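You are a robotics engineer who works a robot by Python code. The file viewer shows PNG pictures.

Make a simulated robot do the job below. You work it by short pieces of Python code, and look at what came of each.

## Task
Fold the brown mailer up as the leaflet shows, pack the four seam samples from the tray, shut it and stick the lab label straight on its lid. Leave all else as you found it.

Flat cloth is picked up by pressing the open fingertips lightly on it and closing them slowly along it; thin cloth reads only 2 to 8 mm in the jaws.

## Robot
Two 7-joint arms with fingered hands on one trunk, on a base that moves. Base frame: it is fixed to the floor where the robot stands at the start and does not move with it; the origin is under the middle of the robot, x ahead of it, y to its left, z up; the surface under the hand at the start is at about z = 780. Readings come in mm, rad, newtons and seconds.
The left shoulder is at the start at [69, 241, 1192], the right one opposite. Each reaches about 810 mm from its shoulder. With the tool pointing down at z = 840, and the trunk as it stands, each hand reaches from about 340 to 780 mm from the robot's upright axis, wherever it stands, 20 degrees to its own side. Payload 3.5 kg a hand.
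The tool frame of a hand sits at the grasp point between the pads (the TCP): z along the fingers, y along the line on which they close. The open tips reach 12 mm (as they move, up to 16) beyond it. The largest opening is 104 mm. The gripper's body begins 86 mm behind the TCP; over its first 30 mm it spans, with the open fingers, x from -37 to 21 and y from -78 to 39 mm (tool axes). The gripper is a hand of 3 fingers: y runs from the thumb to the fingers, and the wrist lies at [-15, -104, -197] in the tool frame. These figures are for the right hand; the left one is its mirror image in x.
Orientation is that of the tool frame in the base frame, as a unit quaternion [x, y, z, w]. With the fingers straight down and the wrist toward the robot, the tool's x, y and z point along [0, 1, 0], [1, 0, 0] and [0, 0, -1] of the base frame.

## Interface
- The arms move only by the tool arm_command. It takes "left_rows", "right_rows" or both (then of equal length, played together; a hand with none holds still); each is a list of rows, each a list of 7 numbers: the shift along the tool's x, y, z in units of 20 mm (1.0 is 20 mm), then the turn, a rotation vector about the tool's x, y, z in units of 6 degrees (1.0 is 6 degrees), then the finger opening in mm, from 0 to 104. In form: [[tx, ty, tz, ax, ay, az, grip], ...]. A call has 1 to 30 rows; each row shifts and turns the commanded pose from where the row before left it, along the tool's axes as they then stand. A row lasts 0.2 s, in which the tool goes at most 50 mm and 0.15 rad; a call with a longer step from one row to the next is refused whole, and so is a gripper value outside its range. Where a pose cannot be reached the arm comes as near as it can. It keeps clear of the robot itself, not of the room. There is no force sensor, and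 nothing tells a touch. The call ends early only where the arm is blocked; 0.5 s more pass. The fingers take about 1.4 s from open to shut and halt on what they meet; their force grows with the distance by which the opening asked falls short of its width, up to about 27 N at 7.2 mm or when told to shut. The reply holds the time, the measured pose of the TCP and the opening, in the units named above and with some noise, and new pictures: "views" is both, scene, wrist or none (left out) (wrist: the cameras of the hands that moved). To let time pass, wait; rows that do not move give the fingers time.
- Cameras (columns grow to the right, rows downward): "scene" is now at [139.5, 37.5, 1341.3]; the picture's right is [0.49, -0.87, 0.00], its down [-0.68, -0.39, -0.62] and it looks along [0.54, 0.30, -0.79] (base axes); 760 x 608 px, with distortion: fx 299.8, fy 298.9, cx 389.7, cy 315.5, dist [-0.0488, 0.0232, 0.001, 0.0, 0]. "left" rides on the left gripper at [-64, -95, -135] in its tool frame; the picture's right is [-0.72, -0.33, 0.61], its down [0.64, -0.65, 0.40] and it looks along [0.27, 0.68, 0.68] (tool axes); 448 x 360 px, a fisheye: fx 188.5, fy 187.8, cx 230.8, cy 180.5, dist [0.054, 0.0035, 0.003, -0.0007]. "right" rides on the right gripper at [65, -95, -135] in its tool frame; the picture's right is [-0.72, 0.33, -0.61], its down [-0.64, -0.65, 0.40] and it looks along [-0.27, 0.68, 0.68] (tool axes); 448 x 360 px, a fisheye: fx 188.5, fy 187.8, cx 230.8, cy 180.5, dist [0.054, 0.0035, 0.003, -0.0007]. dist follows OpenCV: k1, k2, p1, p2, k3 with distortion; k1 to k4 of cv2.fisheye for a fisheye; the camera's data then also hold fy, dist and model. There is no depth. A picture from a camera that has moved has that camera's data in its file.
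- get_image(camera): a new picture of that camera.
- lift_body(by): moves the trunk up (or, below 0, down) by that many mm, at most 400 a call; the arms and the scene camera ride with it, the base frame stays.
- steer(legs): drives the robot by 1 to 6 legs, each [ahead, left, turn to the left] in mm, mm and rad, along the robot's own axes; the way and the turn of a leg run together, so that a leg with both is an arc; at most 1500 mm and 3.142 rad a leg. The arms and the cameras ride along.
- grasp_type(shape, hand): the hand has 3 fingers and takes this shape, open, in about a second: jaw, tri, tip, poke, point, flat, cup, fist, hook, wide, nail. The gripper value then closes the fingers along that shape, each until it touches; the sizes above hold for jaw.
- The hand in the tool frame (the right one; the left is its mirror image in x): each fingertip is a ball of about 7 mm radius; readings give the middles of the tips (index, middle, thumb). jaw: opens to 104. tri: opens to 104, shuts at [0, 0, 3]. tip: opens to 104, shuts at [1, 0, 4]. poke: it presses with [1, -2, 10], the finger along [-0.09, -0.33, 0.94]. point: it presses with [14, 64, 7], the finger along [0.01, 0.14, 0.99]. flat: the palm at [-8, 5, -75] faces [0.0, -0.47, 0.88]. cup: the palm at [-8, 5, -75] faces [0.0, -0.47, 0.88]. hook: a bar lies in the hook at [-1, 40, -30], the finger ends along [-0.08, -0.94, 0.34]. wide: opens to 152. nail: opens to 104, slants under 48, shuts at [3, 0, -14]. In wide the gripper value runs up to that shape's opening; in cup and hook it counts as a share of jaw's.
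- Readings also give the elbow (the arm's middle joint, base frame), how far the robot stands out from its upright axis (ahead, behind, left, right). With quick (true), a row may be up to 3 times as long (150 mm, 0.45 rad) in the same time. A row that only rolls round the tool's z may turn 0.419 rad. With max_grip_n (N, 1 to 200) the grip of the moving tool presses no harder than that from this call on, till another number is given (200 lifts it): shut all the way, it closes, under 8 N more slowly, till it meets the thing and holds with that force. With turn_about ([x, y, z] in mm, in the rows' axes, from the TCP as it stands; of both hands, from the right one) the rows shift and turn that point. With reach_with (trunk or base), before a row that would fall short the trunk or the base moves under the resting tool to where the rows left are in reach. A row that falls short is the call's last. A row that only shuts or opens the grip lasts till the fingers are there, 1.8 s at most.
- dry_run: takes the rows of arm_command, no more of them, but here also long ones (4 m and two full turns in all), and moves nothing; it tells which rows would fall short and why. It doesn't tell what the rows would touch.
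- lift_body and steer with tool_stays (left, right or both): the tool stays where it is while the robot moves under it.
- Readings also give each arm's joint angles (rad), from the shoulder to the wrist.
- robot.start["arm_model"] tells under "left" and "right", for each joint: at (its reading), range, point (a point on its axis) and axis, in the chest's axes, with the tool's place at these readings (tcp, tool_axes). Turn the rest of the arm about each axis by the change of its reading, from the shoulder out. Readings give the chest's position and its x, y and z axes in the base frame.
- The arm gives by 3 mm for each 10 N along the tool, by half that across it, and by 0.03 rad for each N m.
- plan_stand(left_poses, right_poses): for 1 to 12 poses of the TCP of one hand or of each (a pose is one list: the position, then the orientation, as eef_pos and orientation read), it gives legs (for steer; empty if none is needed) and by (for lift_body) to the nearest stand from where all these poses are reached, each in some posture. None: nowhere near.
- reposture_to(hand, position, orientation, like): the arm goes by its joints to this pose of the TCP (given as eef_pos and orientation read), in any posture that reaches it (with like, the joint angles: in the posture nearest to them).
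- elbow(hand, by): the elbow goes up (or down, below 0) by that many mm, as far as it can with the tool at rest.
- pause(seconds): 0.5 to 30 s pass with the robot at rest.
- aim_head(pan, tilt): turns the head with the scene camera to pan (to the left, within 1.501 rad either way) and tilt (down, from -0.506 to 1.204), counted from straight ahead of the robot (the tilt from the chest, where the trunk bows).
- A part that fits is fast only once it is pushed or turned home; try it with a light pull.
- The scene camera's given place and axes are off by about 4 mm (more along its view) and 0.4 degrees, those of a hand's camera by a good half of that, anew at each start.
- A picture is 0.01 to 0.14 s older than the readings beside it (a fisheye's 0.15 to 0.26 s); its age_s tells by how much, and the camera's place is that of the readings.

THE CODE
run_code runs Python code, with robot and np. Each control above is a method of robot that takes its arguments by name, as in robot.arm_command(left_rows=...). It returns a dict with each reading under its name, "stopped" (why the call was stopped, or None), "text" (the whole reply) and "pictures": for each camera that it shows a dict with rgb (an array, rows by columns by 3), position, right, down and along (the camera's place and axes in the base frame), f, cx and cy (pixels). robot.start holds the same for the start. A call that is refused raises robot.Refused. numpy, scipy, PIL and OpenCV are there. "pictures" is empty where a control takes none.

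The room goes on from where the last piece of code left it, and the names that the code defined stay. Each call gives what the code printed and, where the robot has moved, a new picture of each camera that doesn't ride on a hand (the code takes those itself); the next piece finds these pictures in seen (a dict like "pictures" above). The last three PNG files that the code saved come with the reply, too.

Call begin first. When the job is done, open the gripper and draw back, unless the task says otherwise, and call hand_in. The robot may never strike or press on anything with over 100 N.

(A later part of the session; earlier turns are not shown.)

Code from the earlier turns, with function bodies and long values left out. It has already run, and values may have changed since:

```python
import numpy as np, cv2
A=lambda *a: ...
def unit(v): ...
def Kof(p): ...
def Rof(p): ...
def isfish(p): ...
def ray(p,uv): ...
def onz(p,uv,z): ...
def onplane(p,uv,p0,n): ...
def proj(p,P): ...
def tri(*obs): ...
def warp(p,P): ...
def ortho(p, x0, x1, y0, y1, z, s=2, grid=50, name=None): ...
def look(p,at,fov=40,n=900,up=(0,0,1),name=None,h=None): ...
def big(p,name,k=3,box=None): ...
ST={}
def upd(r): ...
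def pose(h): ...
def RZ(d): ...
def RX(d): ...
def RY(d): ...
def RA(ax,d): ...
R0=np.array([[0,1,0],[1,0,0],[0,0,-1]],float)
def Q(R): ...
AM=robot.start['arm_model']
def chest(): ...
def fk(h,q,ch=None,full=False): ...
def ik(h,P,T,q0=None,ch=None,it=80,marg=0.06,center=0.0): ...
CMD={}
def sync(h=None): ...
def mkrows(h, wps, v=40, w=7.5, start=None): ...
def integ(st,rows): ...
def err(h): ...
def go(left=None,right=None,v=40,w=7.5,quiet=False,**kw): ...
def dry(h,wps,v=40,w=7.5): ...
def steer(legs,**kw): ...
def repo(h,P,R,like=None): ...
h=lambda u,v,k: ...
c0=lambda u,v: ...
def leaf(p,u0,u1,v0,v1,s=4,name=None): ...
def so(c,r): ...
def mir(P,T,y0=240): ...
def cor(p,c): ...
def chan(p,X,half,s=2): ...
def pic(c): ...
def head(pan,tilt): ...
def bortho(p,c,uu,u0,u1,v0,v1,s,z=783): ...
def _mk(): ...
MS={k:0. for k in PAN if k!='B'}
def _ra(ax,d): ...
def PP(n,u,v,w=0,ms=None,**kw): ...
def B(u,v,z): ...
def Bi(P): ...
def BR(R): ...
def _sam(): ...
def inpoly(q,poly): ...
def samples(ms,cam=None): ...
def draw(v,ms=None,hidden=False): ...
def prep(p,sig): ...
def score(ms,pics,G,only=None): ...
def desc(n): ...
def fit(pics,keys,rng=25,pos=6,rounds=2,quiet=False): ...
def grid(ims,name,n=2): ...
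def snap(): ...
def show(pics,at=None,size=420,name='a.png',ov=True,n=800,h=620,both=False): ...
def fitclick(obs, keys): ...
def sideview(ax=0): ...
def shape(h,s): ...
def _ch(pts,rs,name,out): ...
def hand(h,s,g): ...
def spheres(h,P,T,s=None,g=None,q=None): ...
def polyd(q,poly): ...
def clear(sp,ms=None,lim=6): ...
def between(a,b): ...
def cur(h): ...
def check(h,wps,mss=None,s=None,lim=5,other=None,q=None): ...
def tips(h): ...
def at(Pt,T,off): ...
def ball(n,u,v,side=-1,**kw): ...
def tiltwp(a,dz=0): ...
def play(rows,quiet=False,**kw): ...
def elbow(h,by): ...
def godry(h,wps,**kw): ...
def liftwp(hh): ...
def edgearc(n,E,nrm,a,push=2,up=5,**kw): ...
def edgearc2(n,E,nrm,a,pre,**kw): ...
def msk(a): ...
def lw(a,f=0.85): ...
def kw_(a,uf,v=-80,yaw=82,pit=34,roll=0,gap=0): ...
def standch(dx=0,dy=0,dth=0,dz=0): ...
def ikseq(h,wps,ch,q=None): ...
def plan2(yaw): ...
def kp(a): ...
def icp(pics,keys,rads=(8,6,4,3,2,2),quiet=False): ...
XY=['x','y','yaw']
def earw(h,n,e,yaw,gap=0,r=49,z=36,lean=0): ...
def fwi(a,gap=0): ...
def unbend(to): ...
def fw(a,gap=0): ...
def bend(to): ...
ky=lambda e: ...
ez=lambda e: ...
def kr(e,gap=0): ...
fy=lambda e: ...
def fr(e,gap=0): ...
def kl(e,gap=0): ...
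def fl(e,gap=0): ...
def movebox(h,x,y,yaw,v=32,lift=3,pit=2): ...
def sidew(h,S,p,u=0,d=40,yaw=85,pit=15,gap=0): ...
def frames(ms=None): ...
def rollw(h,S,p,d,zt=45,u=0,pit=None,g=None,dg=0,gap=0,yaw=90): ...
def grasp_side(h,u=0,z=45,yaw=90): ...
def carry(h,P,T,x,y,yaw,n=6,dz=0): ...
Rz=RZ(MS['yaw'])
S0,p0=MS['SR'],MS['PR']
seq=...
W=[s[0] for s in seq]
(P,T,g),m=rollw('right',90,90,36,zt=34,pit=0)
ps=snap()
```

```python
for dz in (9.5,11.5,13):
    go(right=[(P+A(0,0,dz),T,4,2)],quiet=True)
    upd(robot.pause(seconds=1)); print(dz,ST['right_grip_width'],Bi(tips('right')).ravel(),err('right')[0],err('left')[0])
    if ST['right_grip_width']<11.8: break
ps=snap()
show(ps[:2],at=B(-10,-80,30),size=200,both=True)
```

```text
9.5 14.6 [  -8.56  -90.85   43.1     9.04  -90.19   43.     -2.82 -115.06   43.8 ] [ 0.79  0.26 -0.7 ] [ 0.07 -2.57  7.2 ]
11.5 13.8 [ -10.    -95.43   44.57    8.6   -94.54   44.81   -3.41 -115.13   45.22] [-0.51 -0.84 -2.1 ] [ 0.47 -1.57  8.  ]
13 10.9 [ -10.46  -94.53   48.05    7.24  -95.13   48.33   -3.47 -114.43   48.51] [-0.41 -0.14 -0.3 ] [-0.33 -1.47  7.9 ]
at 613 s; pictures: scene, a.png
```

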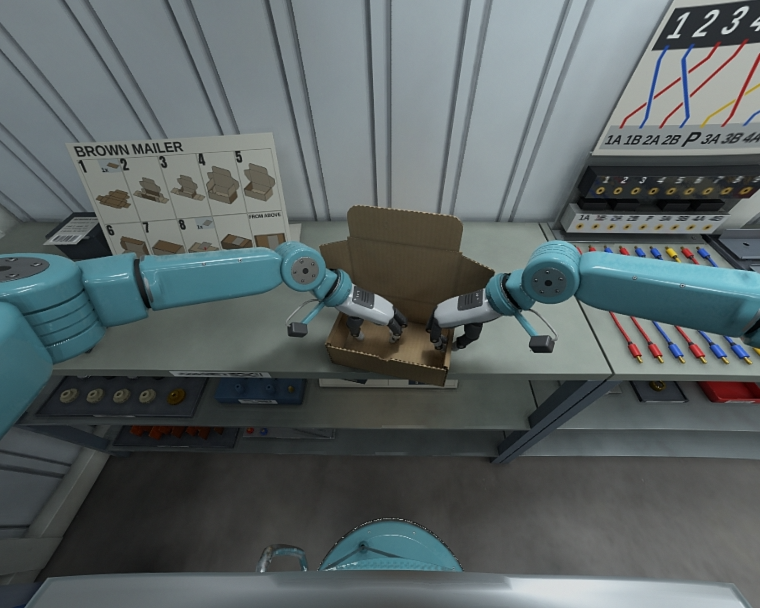

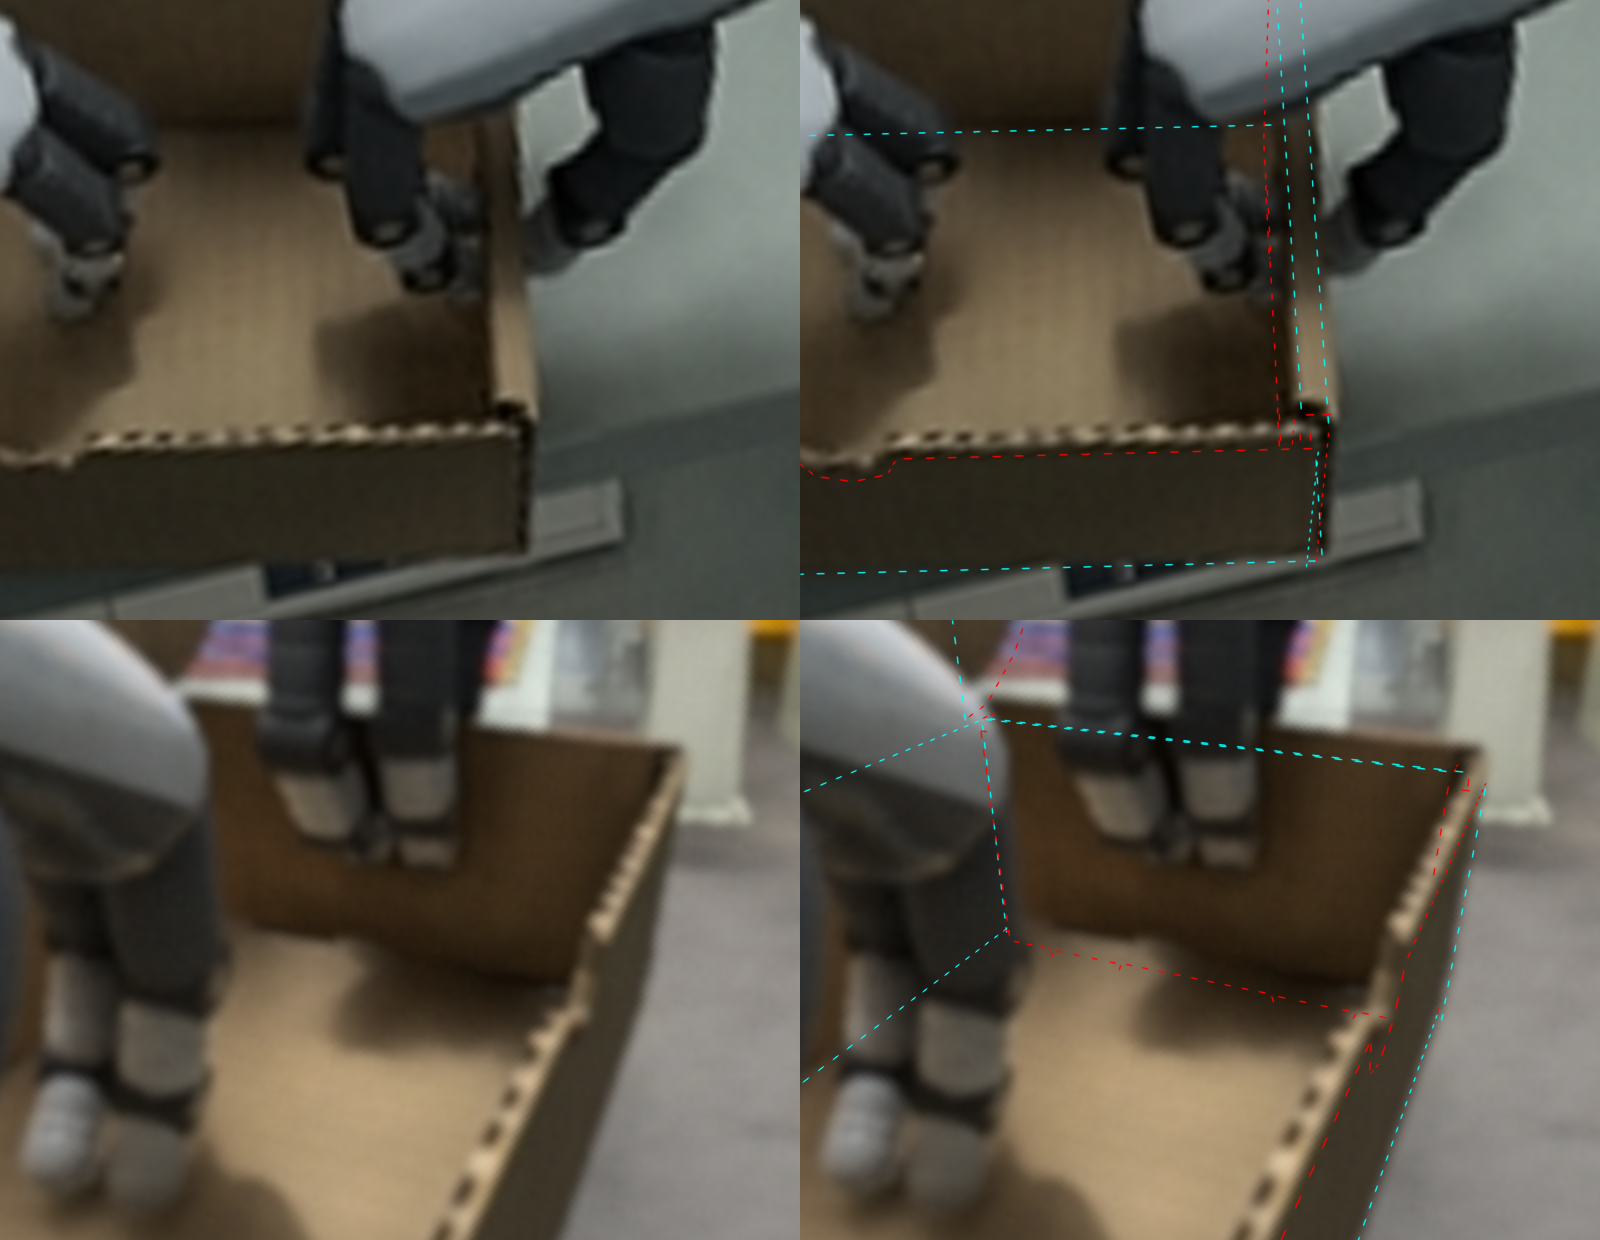

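```python
for dz in (9,6,3.5):
    go(right=[(P+A(0,0,dz),T,4,2)],quiet=True)
    upd(robot.pause(seconds=0.5)); print(dz,ST['right_grip_width'],Bi(tips('right')).ravel(),err('right')[0],err('left')[0])
go(right=[(P+A(0,0,6),T,4,1),(P+A(0,0,6),T,45,4),(P+A(0,0,6),T,45,2)])
go(right=[(P+A(0,0,75),T,45)])
ps=snap()
icp(ps,XY+['SR','F','K'],rads=(3,2,2))
show(ps[:2],at=B(-10,-80,30),size=200,both=True)
```

```text
9 9.4 [ -13.01  -95.73   45.26    8.6   -95.28   43.34   -3.84 -112.65   44.68] [ 1.59 -0.54  0.5 ] [-1.63 -1.57  7.1 ]
6 9.8 [  -6.77  -94.96   40.69    8.13  -94.83   42.32   -3.34 -113.95   42.49] [ 0.79 -0.34  1.  ] [ 0.17 -2.57  6.  ]
3.5 10.0 [  -7.46  -94.19   39.31    7.64  -92.36   39.64   -4.03 -113.18   41.08] [0.29 0.56 2.1 ] [-0.03 -0.77  6.  ]
right [  -1.87 -102.85   44.2 ] err [0.99 1.46 1.  ] [-0.01 -0.11 -0.02] g 44.5
right [  -2.61 -104.97  110.8 ] err [-0.21 -0.44 -1.4 ] [-0.01 -0.11 -0.02] g 44.5
{'x': 506.5, 'y': 222.7, 'yaw': -13.4, 'SR': 89.8, 'F': 87.2, 'K': 88.0}
at 623 s; pictures: scene, a.png
```

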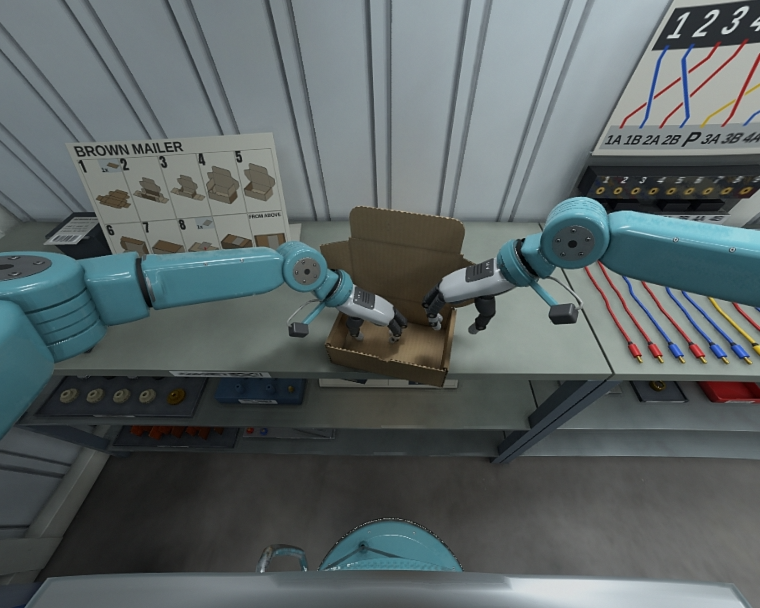

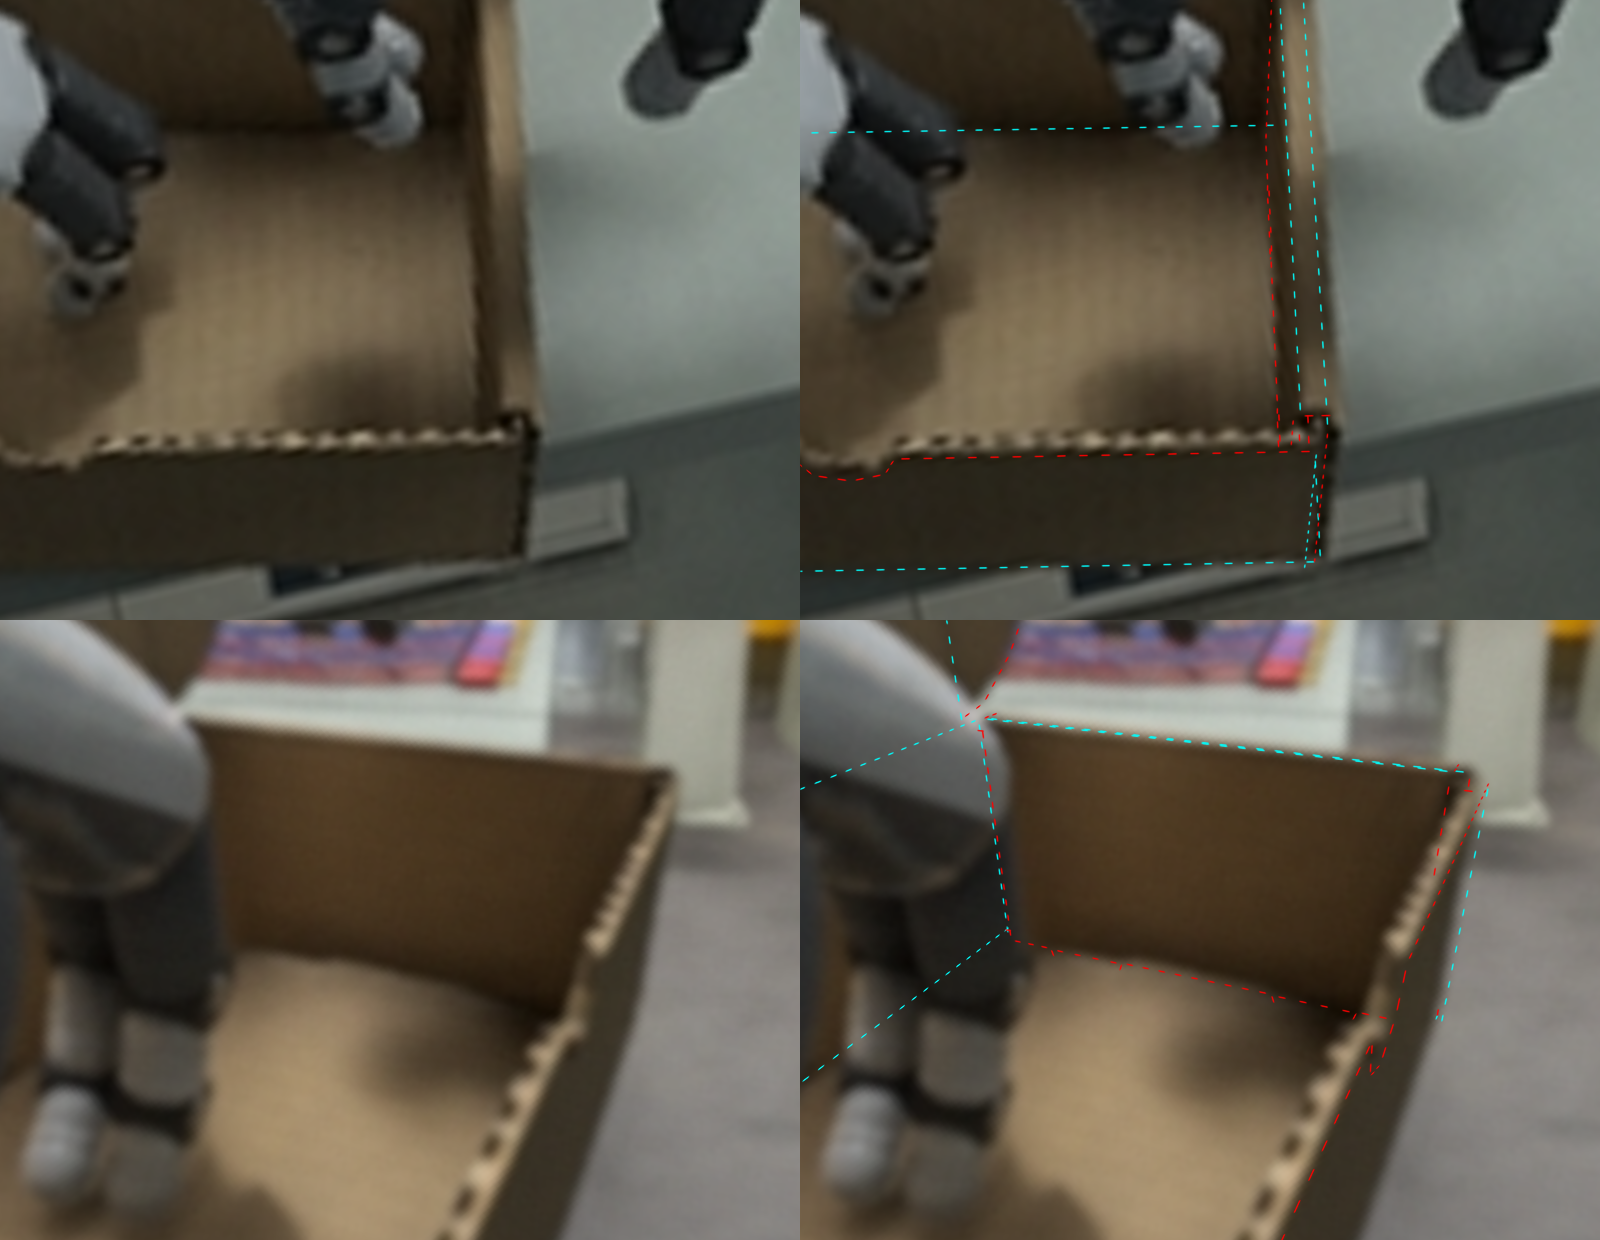

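```python
MS.update(F=88.5,K=89.5,SR=90,SL=90,PL=90,PR=90,FR=90,KR=90,FL=90,KL=90)
P,T=CMD['left']
go(left=[(P+A(0,0,40),T),(P+A(0,0,100),T,45)])
sync()
PL_,TL_=grasp_side('left',u=5,yaw=88); PR_,TR_=grasp_side('right',u=5,yaw=88)
wl=[(PL_+A(0,0,55),TL_,42),(PL_,TL_,42)]; wr=[(PR_+A(0,0,55),TR_,42),(PR_,TR_,42)]
cl=carry('left',PL_,TL_,560,222,0,n=8,dz=3); cr=carry('right',PR_,TR_,560,222,0,n=8,dz=3)
print(dry('left',wl+cl)[:60],dry('right',wr+cr)[:60])
go(left=wl,right=wr,v=25)
go(left=[(PL_,TL_,4,4),(PL_,TL_,4,3)],right=[(PR_,TR_,4,4),(PR_,TR_,4,3)],max_grip_n=12)
go(left=[(PL_+A(0,0,3),TL_)]+cl+[(cl[-1][0]-A(0,0,3),None)],right=[(PR_+A(0,0,3),TR_)]+cr+[(cr[-1][0]-A(0,0,3),None)])
MS.update(x=560,y=222,yaw=0)
def rel(h): 
    P,T=CMD[h]; s=1 if h=='left' else -1
    return [(P,T,42,4),(P,T,42,2),(P+A(0,0,60),T,42),(P+A(-70,s*70,90),T,42)]
go(left=rel('left'),right=rel('right'),max_grip_n=200)
ps=snap(); fit(ps,XY,pos=6); icp(ps,XY+['F','K','D','T','WL','WR'],rads=(4,3,2))
show(ps)
```

```text
left [  8.15  39.64 109.3 ] err [ 1.27  0.43 -0.2 ] [ 0.04 -0.1  -0.16] g 44.9
every row is in reach
left fingertips at the last pose, as n every row is in reach
right fingertips at the last pose, as 
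left [  1.67 103.68  43.9 ] err [-1.05 -0.8  -1.1 ] [0.02 0.23 0.01] g 43.2
right [   3.55 -104.43   45.9 ] err [1.08 0.02 0.9 ] [-0.13 -0.1   0.2 ] g 42.9
left [  1.65 104.19  43.8 ] err [-0.95 -0.3  -1.2 ] [0.01 0.11 0.01] g 8.3
right [   2.61 -103.93   47.5 ] err [0.28 0.72 2.5 ] [-0.13 -0.1   0.2 ] g 8.9
left [ 28.93 113.96  44.9 ] err [-1.5  0.2 -0.1] [ 0.   -0.11  0.29] g 8.3
right [ 77.52 -90.44  46.4 ] err [-1.5 -0.5  1.4] [0.12 0.23 0.05] g 10.0
left [-69.5 174.4 134.8] err [-2.  -0.3 -0.2] [ 0.   -0.11  0.29] g 42.7
right [ -70.8 -174.6  139.6] err [-3.3  0.1  4.6] [ 0.11 -0.   -0.06] g 39.0
{'x': 560.3, 'y': 222.3, 'yaw': 0.1}
{'x': 559.5, 'y': 222.2, 'yaw': 0.1, 'F': 87.6, 'K': 88.5, 'D': -0.3, 'T': -2.8, 'WL': -3.4, 'WR': -2.3}
at 637 s; pictures: scene, a.png
```

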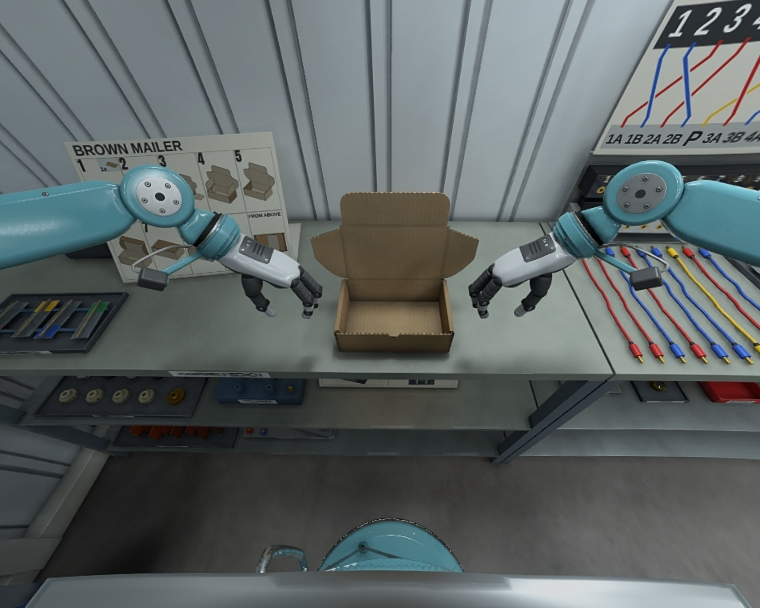

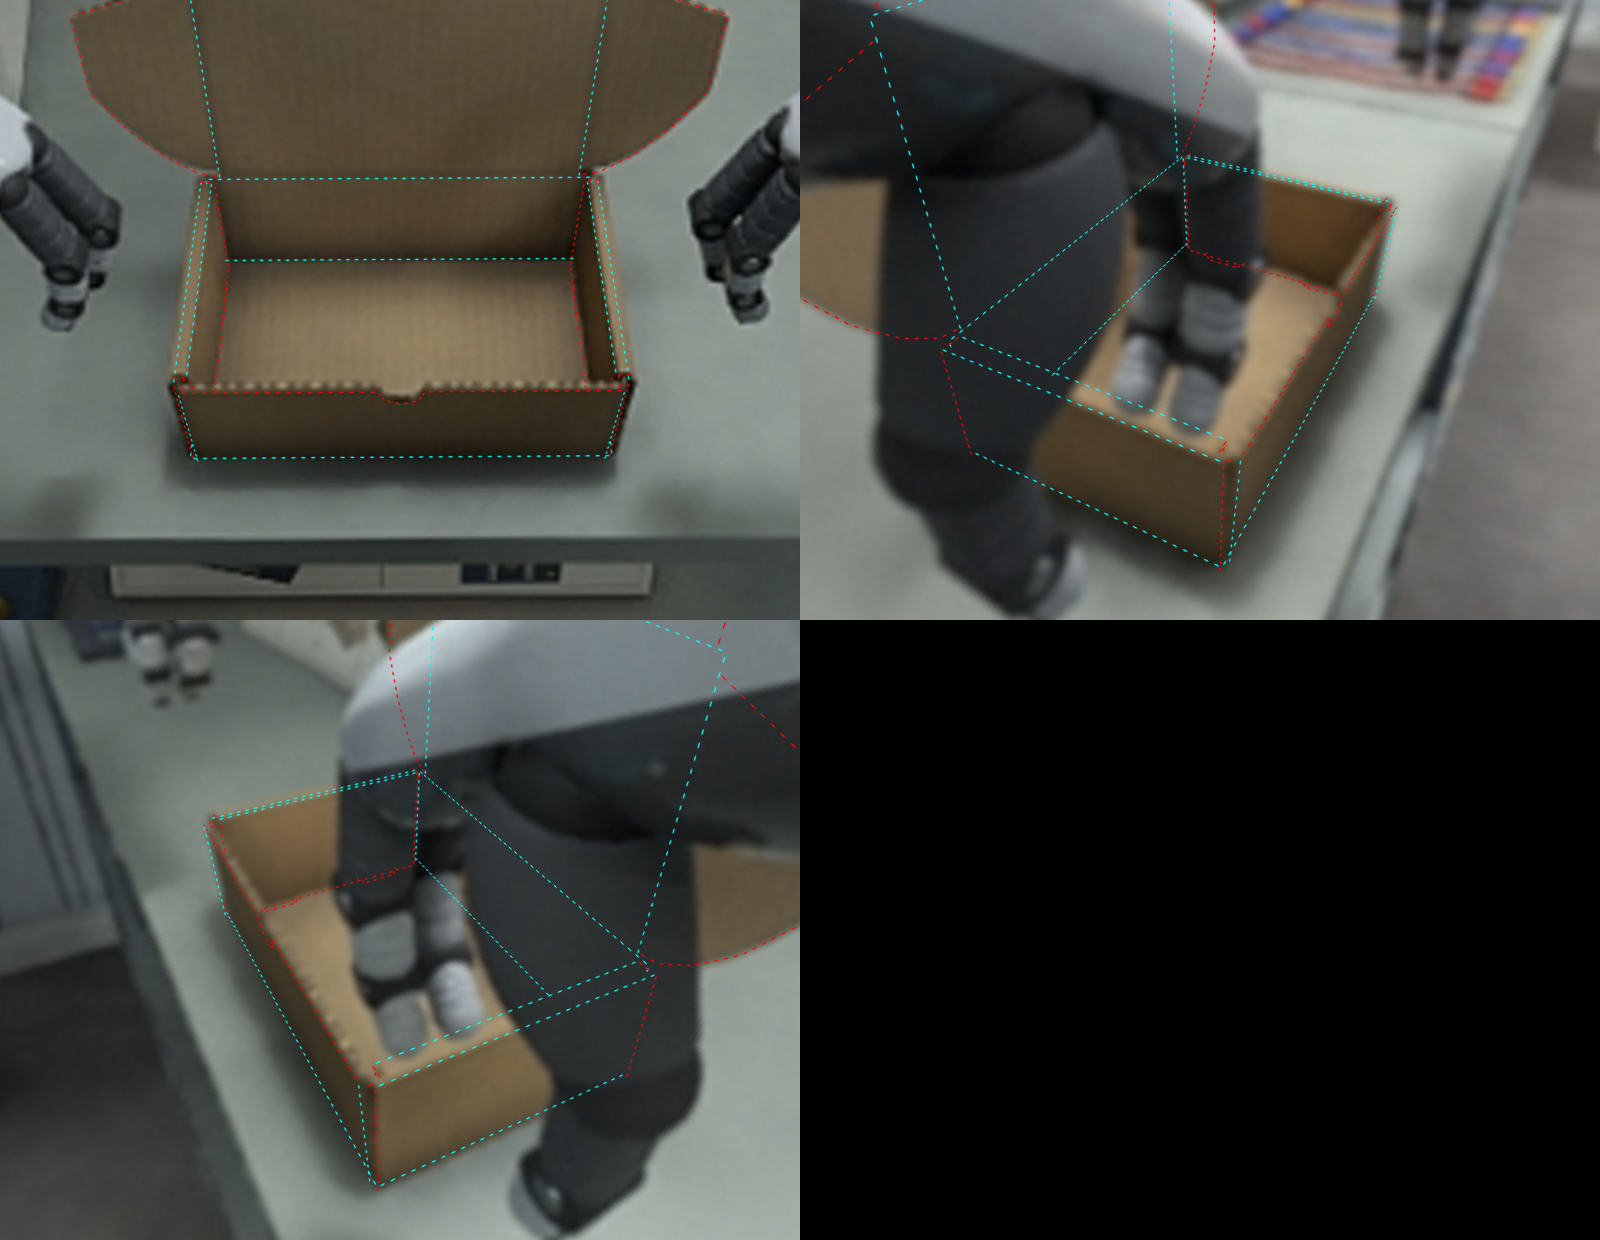

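```python
BOX=dict(MS)
print({k:ST[k] for k in ST if k.startswith(('robot','stands','trunk','head'))})
sync()
wl=[(A(470,470,980),RZ(-45)@R0,60),(A(450,520,1000),RZ(0)@R0,60)]
wr=[(A(470,-26,980),RZ(45)@R0,60),(A(420,-40,1000),RZ(20)@R0,60)]
print(dry('left',wl)[:200],dry('right',wr)[:200])
go(left=wl,right=wr)
print(ST['left_elbow'],ST['right_elbow'],ST['left_joint angles'])
r=head(0.9,0.75)
p=pic('scene'); big(p,'a.png',2)
```

```text
{'trunk travel left (down, up)': [-249.0, 505.0], 'robot x, y, heading': [11.2, 223.5, 0.003], 'stands out': [541.0, 240.0, 530.0, 538.0], 'head pan, tilt': [0.002, 0.901]}
every row is in reach
left fingertips at the last pose, as now bent (base frame): [[478.0, 515.0, 996.0], [478.0, 532.0, 996.0], [421.0, 521.0, 997.0]] every row is in reach
right fingertips at the last pose, as now bent (base frame): [[447.0, -25.0, 995.0], [453.0, -41.0, 995.0], [395.0, -50.0, 996.0]]
left [-107.53  297.85  219.4 ] err [ 1.5 -0.1 -0.6] [-0.    0.32 -0.  ] g 58.2
right [-137.63 -263.41  217.3 ] err [ 2.2 -1.4 -2.7] [ 0.15 -0.38 -0.05] g 58.7
[176.5, 756.4, 1172.3] [157.5, -310.4, 1159.4] [1.997, 1.372, -1.656, 2.393, 1.169, -1.316, 1.073]
at 641 s; pictures: scene, a.png
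```

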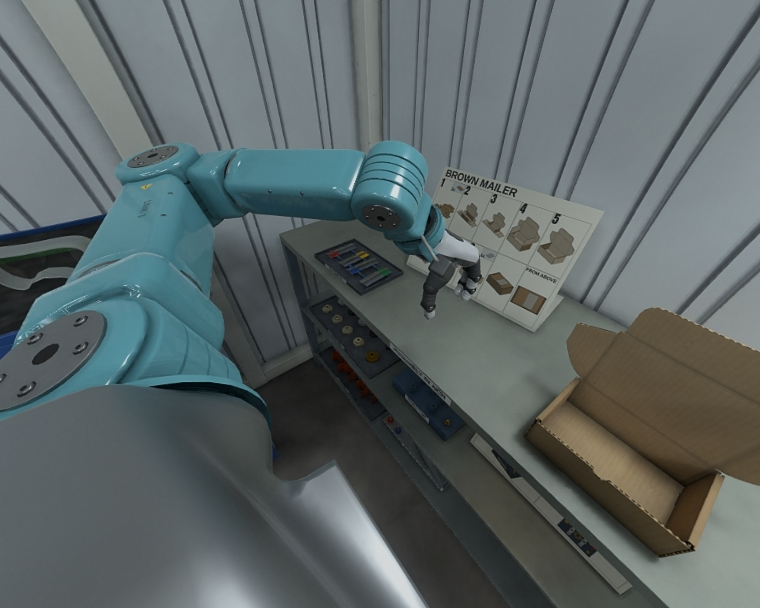

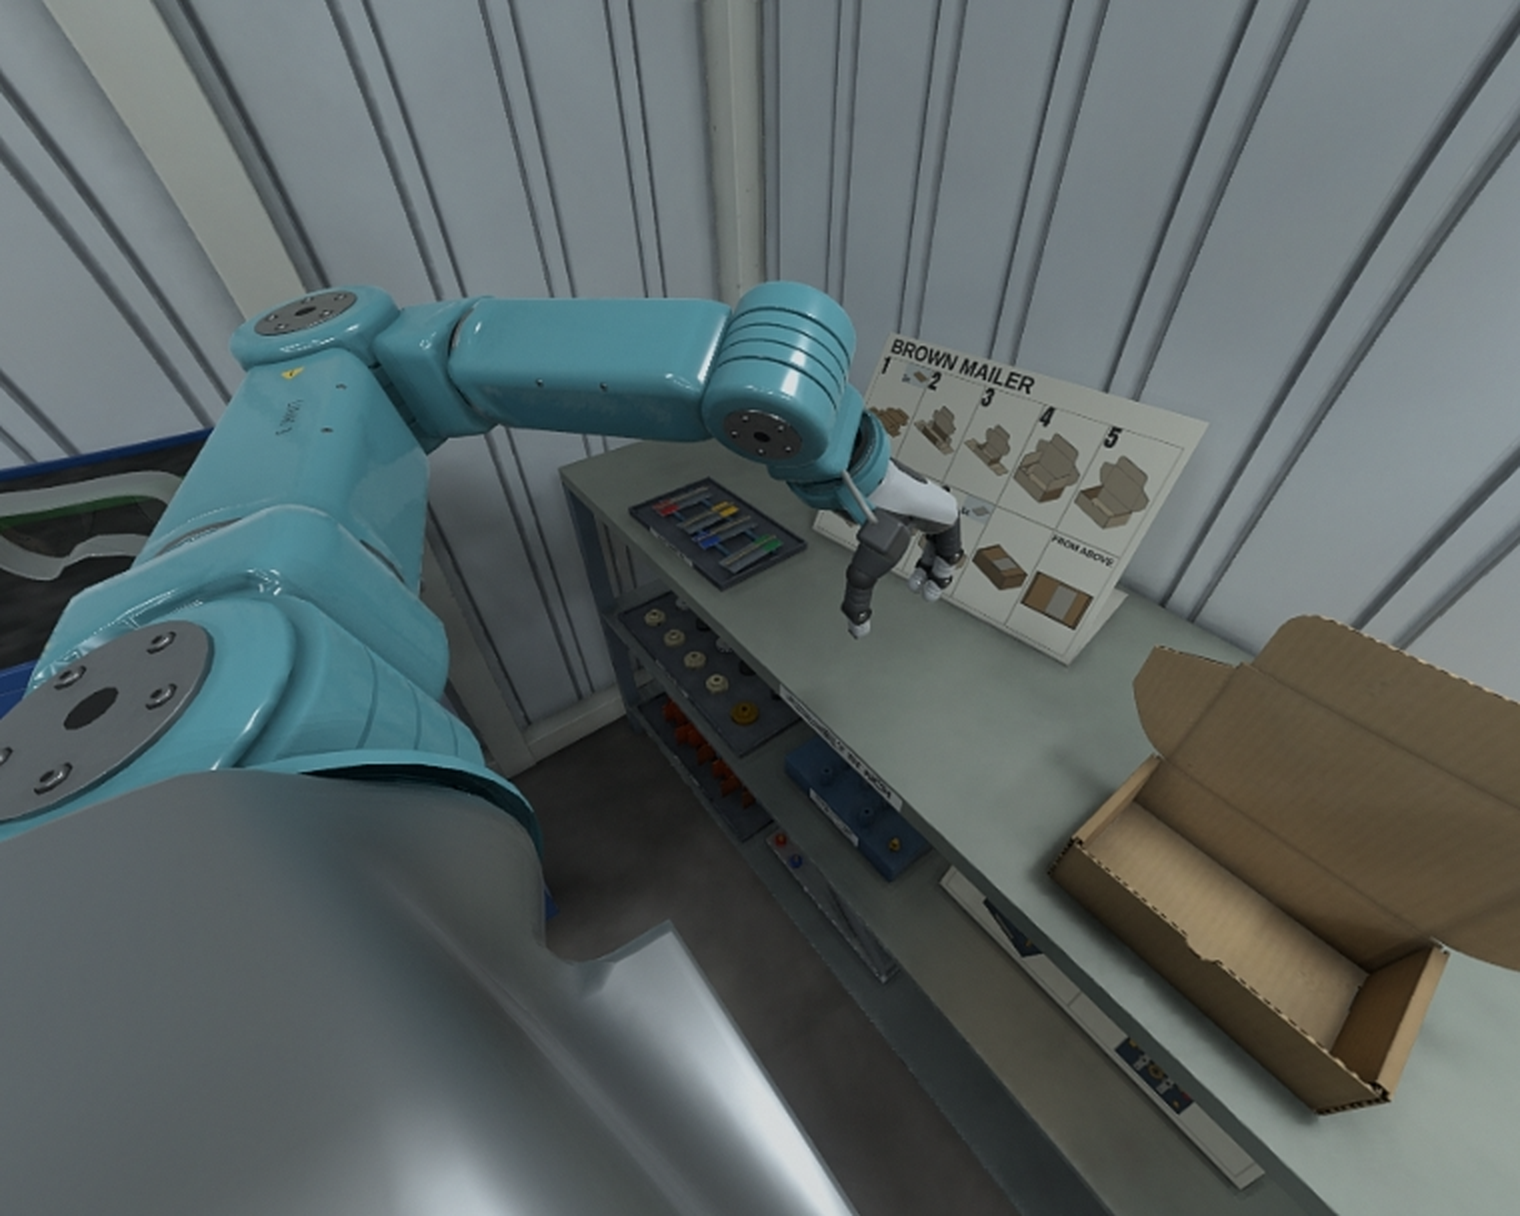

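```python
r=steer([[70,230,0]])
sync()
print({k:ST[k] for k in ST if k.startswith(('robot','stands'))},pose('left')[0],pose('right')[0])
for P,yaw in [((560,900,960),45),((560,920,800),90),((560,1090,800),90),((560,222,800),-90),((560,222,800),0),((560,222,800),90)]:
    T=RZ(yaw)@R0; q,e1,e2=ik('left',A(P),T,it=200); print(P,yaw,q,round(e1,1),round(e2,1),fk('left',q,None,True)[2][3])
print(AM['left']['range'])
```

```text
steer None [83.3, 458.5, -0.001]
{'robot x, y, heading': [83.3, 458.5, -0.001], 'stands out': [508.0, 240.0, 595.0, 601.0]} [519.9 752.5 998.9] [493.2 190.4 997.2]
(560, 900, 960) 45 [ 1.91  1.4  -1.74  2.09  0.95 -1.5   1.5 ] 0.1 0.0 [ 242.27  991.64 1160.62]
(560, 920, 800) 90 [ 1.56  1.06 -1.85  1.69  0.93 -1.59  2.34] 0.1 0.0 [ 328.62  950.19 1113.57]
(560, 1090, 800) 90 [ 1.61  1.19 -1.94  1.27  0.98 -1.22  1.92] 0.1 0.0 [ 295.47  970.4  1123.71]
(560, 222, 800) -90 [ 1.37 -0.34 -1.57  0.74  1.6  -0.8  -0.63] 8.6 2.3 [ 419.38  572.13 1052.22]
(560, 222, 800) 0 [ 1.09 -0.34 -1.35  1.12  0.17 -1.46  1.42] 66.8 4.9 [385.   572.64 989.02]
(560, 222, 800) 90 [ 1.44 -0.34 -1.64  0.92  1.18 -1.73  2.94] 132.9 20.0 [ 425.06  572.22 1068.15]
[[-1.15192, 2.96706], [-0.40143, 2.56563], [-2.56563, 2.56563], [0.03491, 2.51327], [-2.86234, 2.86234], [-2.00713, 2.00713], [-3.00197, 3.00197]]
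at 643 s; pictures: scene
```

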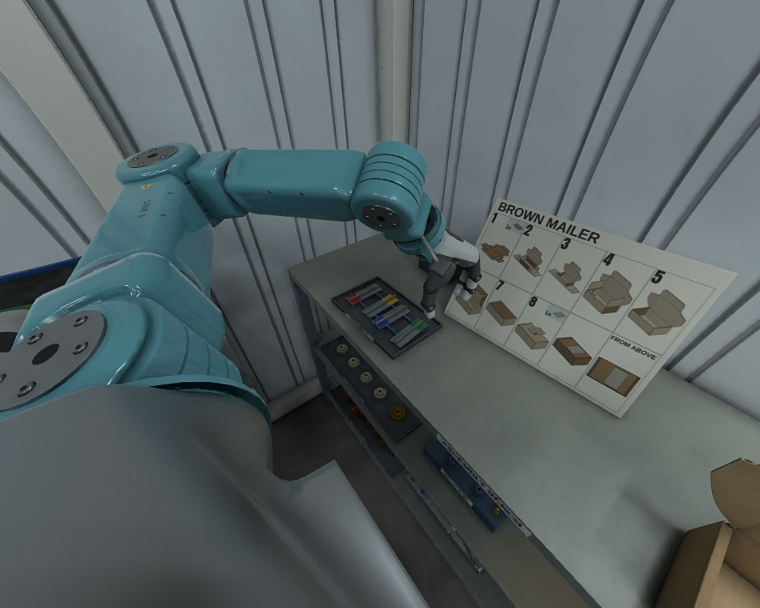

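```python
T90=RZ(90)@R0
wl=[(A(530,860,980),RZ(45)@R0,104),(A(500,940,890),RZ(80)@R0,104)]
check('left',wl,lim=40)
godry('left',wl)
TP=[]
robot.pause(seconds=0.5); TP.append(pic('left')); sc=pic('scene')
godry('left',[(A(505,1040,890),RZ(85)@R0,104)])
robot.pause(seconds=0.5); TP.append(pic('left'))
ims=[ortho(p,450,690,840,1160,800,s=2.5,grid=50) for p in TP+[sc]]
grid(ims,'a.png',2)
big(np.hstack([TP[0]['rgb'],TP[1]['rgb']]),'b.png',2)
```

```text
0  {} (490.9, 'cam', 'cam')
1  {} (553.7, 'wrist', 'cam')
left [-59.03 717.78 112.2 ] err [-0.6 -0.1  2.2] [ 0.34 -0.03  0.02] g 97.3
left [-51.68 818.57 111.3 ] err [1.6 0.7 1.3] [-0.1   0.35 -0.04] g 97.3
at 649 s; pictures: scene, a.png, b.png
```

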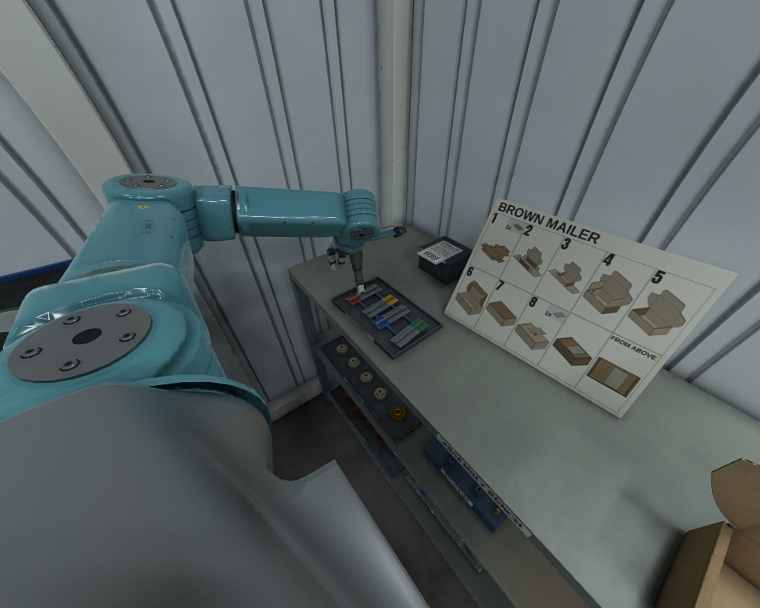

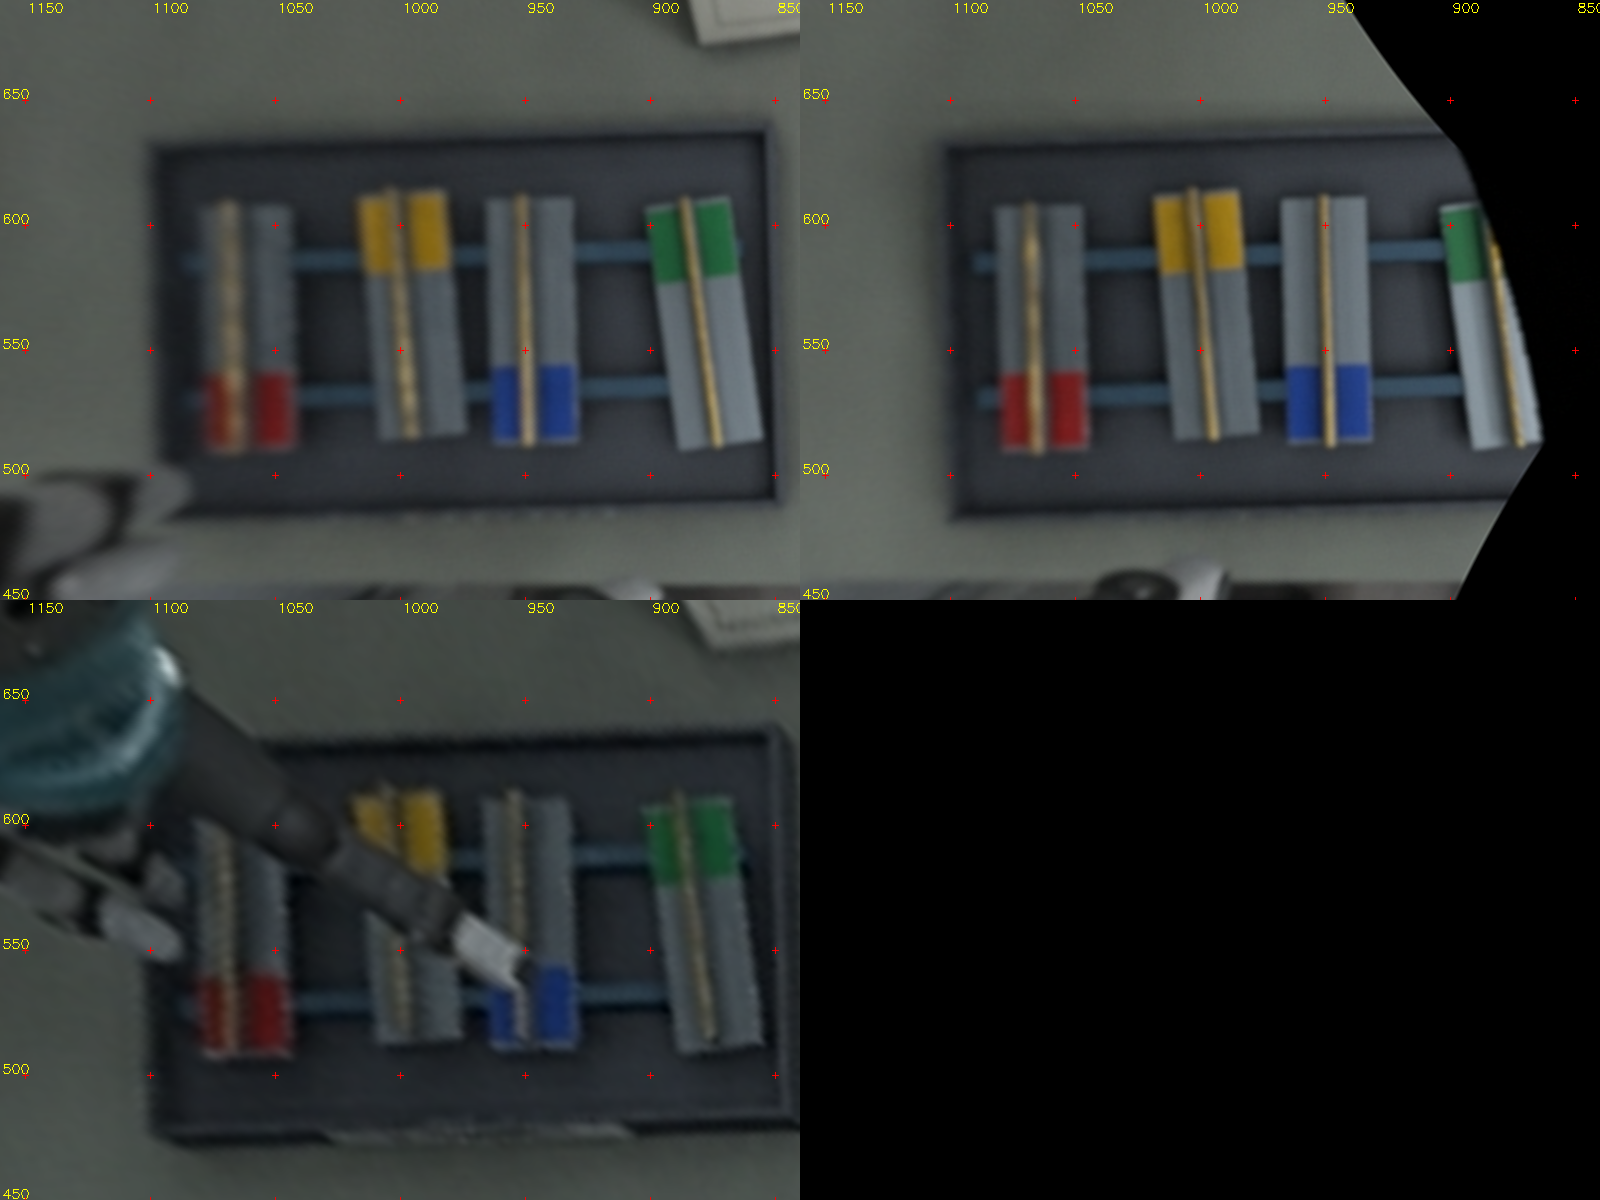

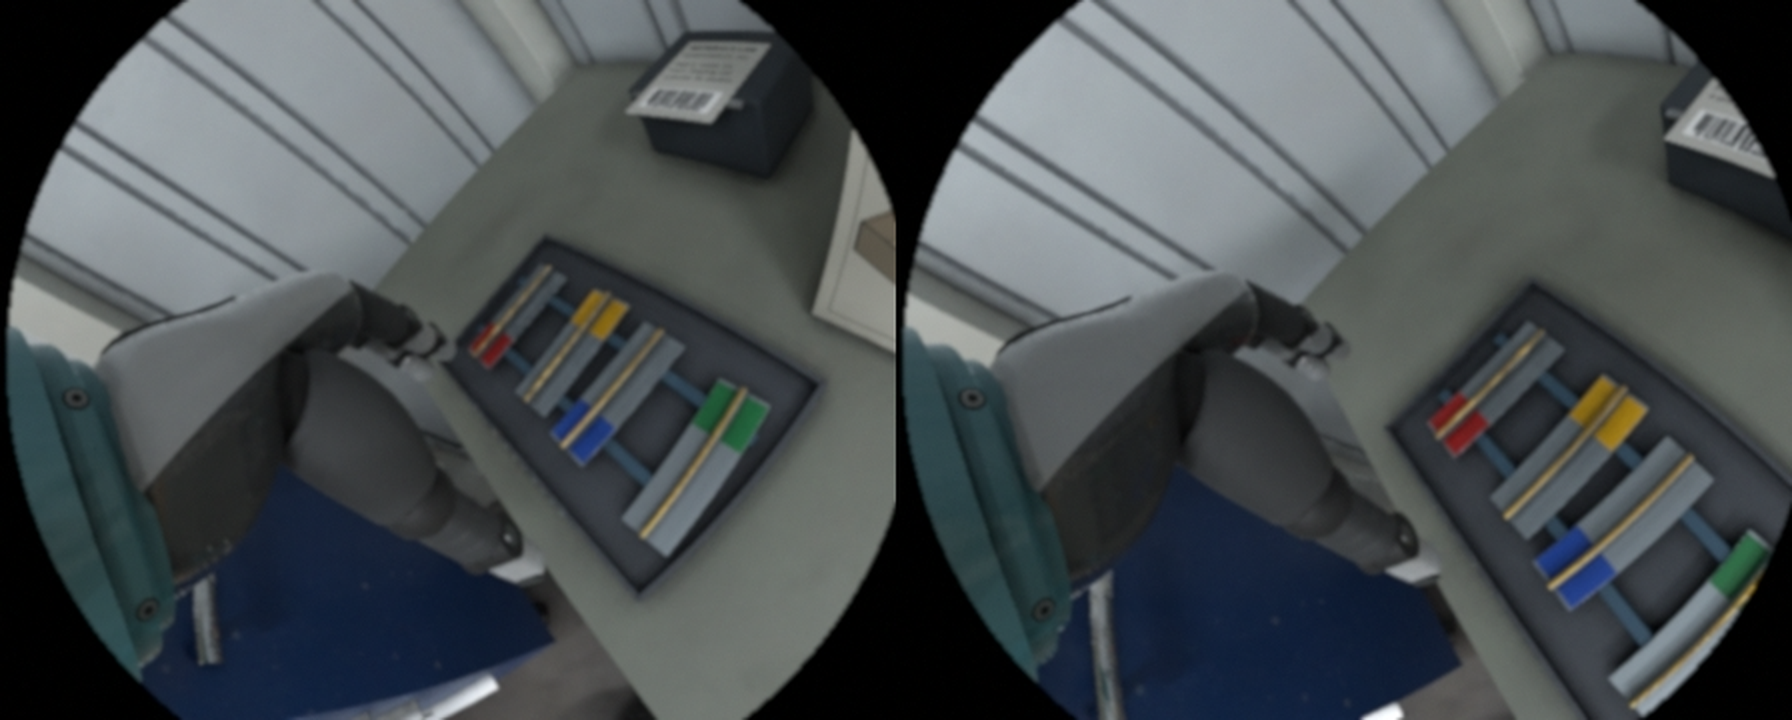

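```python
T=RZ(25)@RY(-25)@R0
wl=[(A(470,1020,900),RZ(50)@R0,104),(A(490,1040,835),T,104)]
check('left',wl,lim=40)
print(dry('left',wl))
print(A(490,1040,835)+T@A(-64,-95,-135), spheres('left',A(490,1040,835),T)[0][:,2].min())
```

```text
0  {} (644.6, 'cam', 'cam')
1  {'ttip-table': 21.3, 'thumb-table': 39.7} (681.6, 'cam', 'cam')
every row is in reach
left fingertips at the last pose, as now bent (base frame): [[541.0, 1058.0, 858.0], [535.0, 1073.0, 857.0], [441.0, 1019.0, 809.0]]
[387.31 921.5  917.2 ] 807.8302887214847
at 651 s; pictures: scene
```

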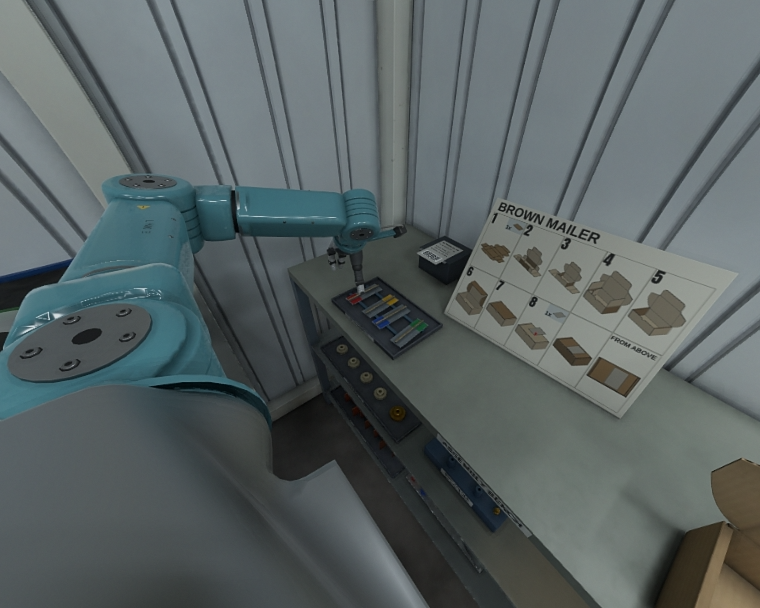

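```python
T=RZ(55)@RY(-25)@R0
wl=[(A(490,1020,900),RZ(70)@R0,104),(A(520,1050,850),T,104)]
q=check('left',wl,lim=40); print(fk('left',q,None,True)[2][[3,5]], A(520,1050,850)+T@A(-64,-95,-135))
godry('left',wl)
robot.pause(seconds=0.5); p=pic('left'); TP.append(p)
print(ST['left_elbow'])
look(p,A(560,990,795),55,1400,h=900,name='a.png');
v3=look(p,A(560,990,795),55,1400,h=900)
```

```text
0  {} (636.2, 'wrist', 'cam')
1  {'ttip-table': 35.5} (635.5, 'wrist', 'cam')
[[ 186.68 1001.12 1135.24]
 [ 405.53  912.89  984.71]] [490.32 896.03 932.2 ]
left [-38.67 829.25  71.  ] err [-0.4  1.4  1. ] [0.1  0.08 0.09] g 97.3
[186.6, 1002.7, 1135.0]
at 657 s; pictures: scene, a.png
```

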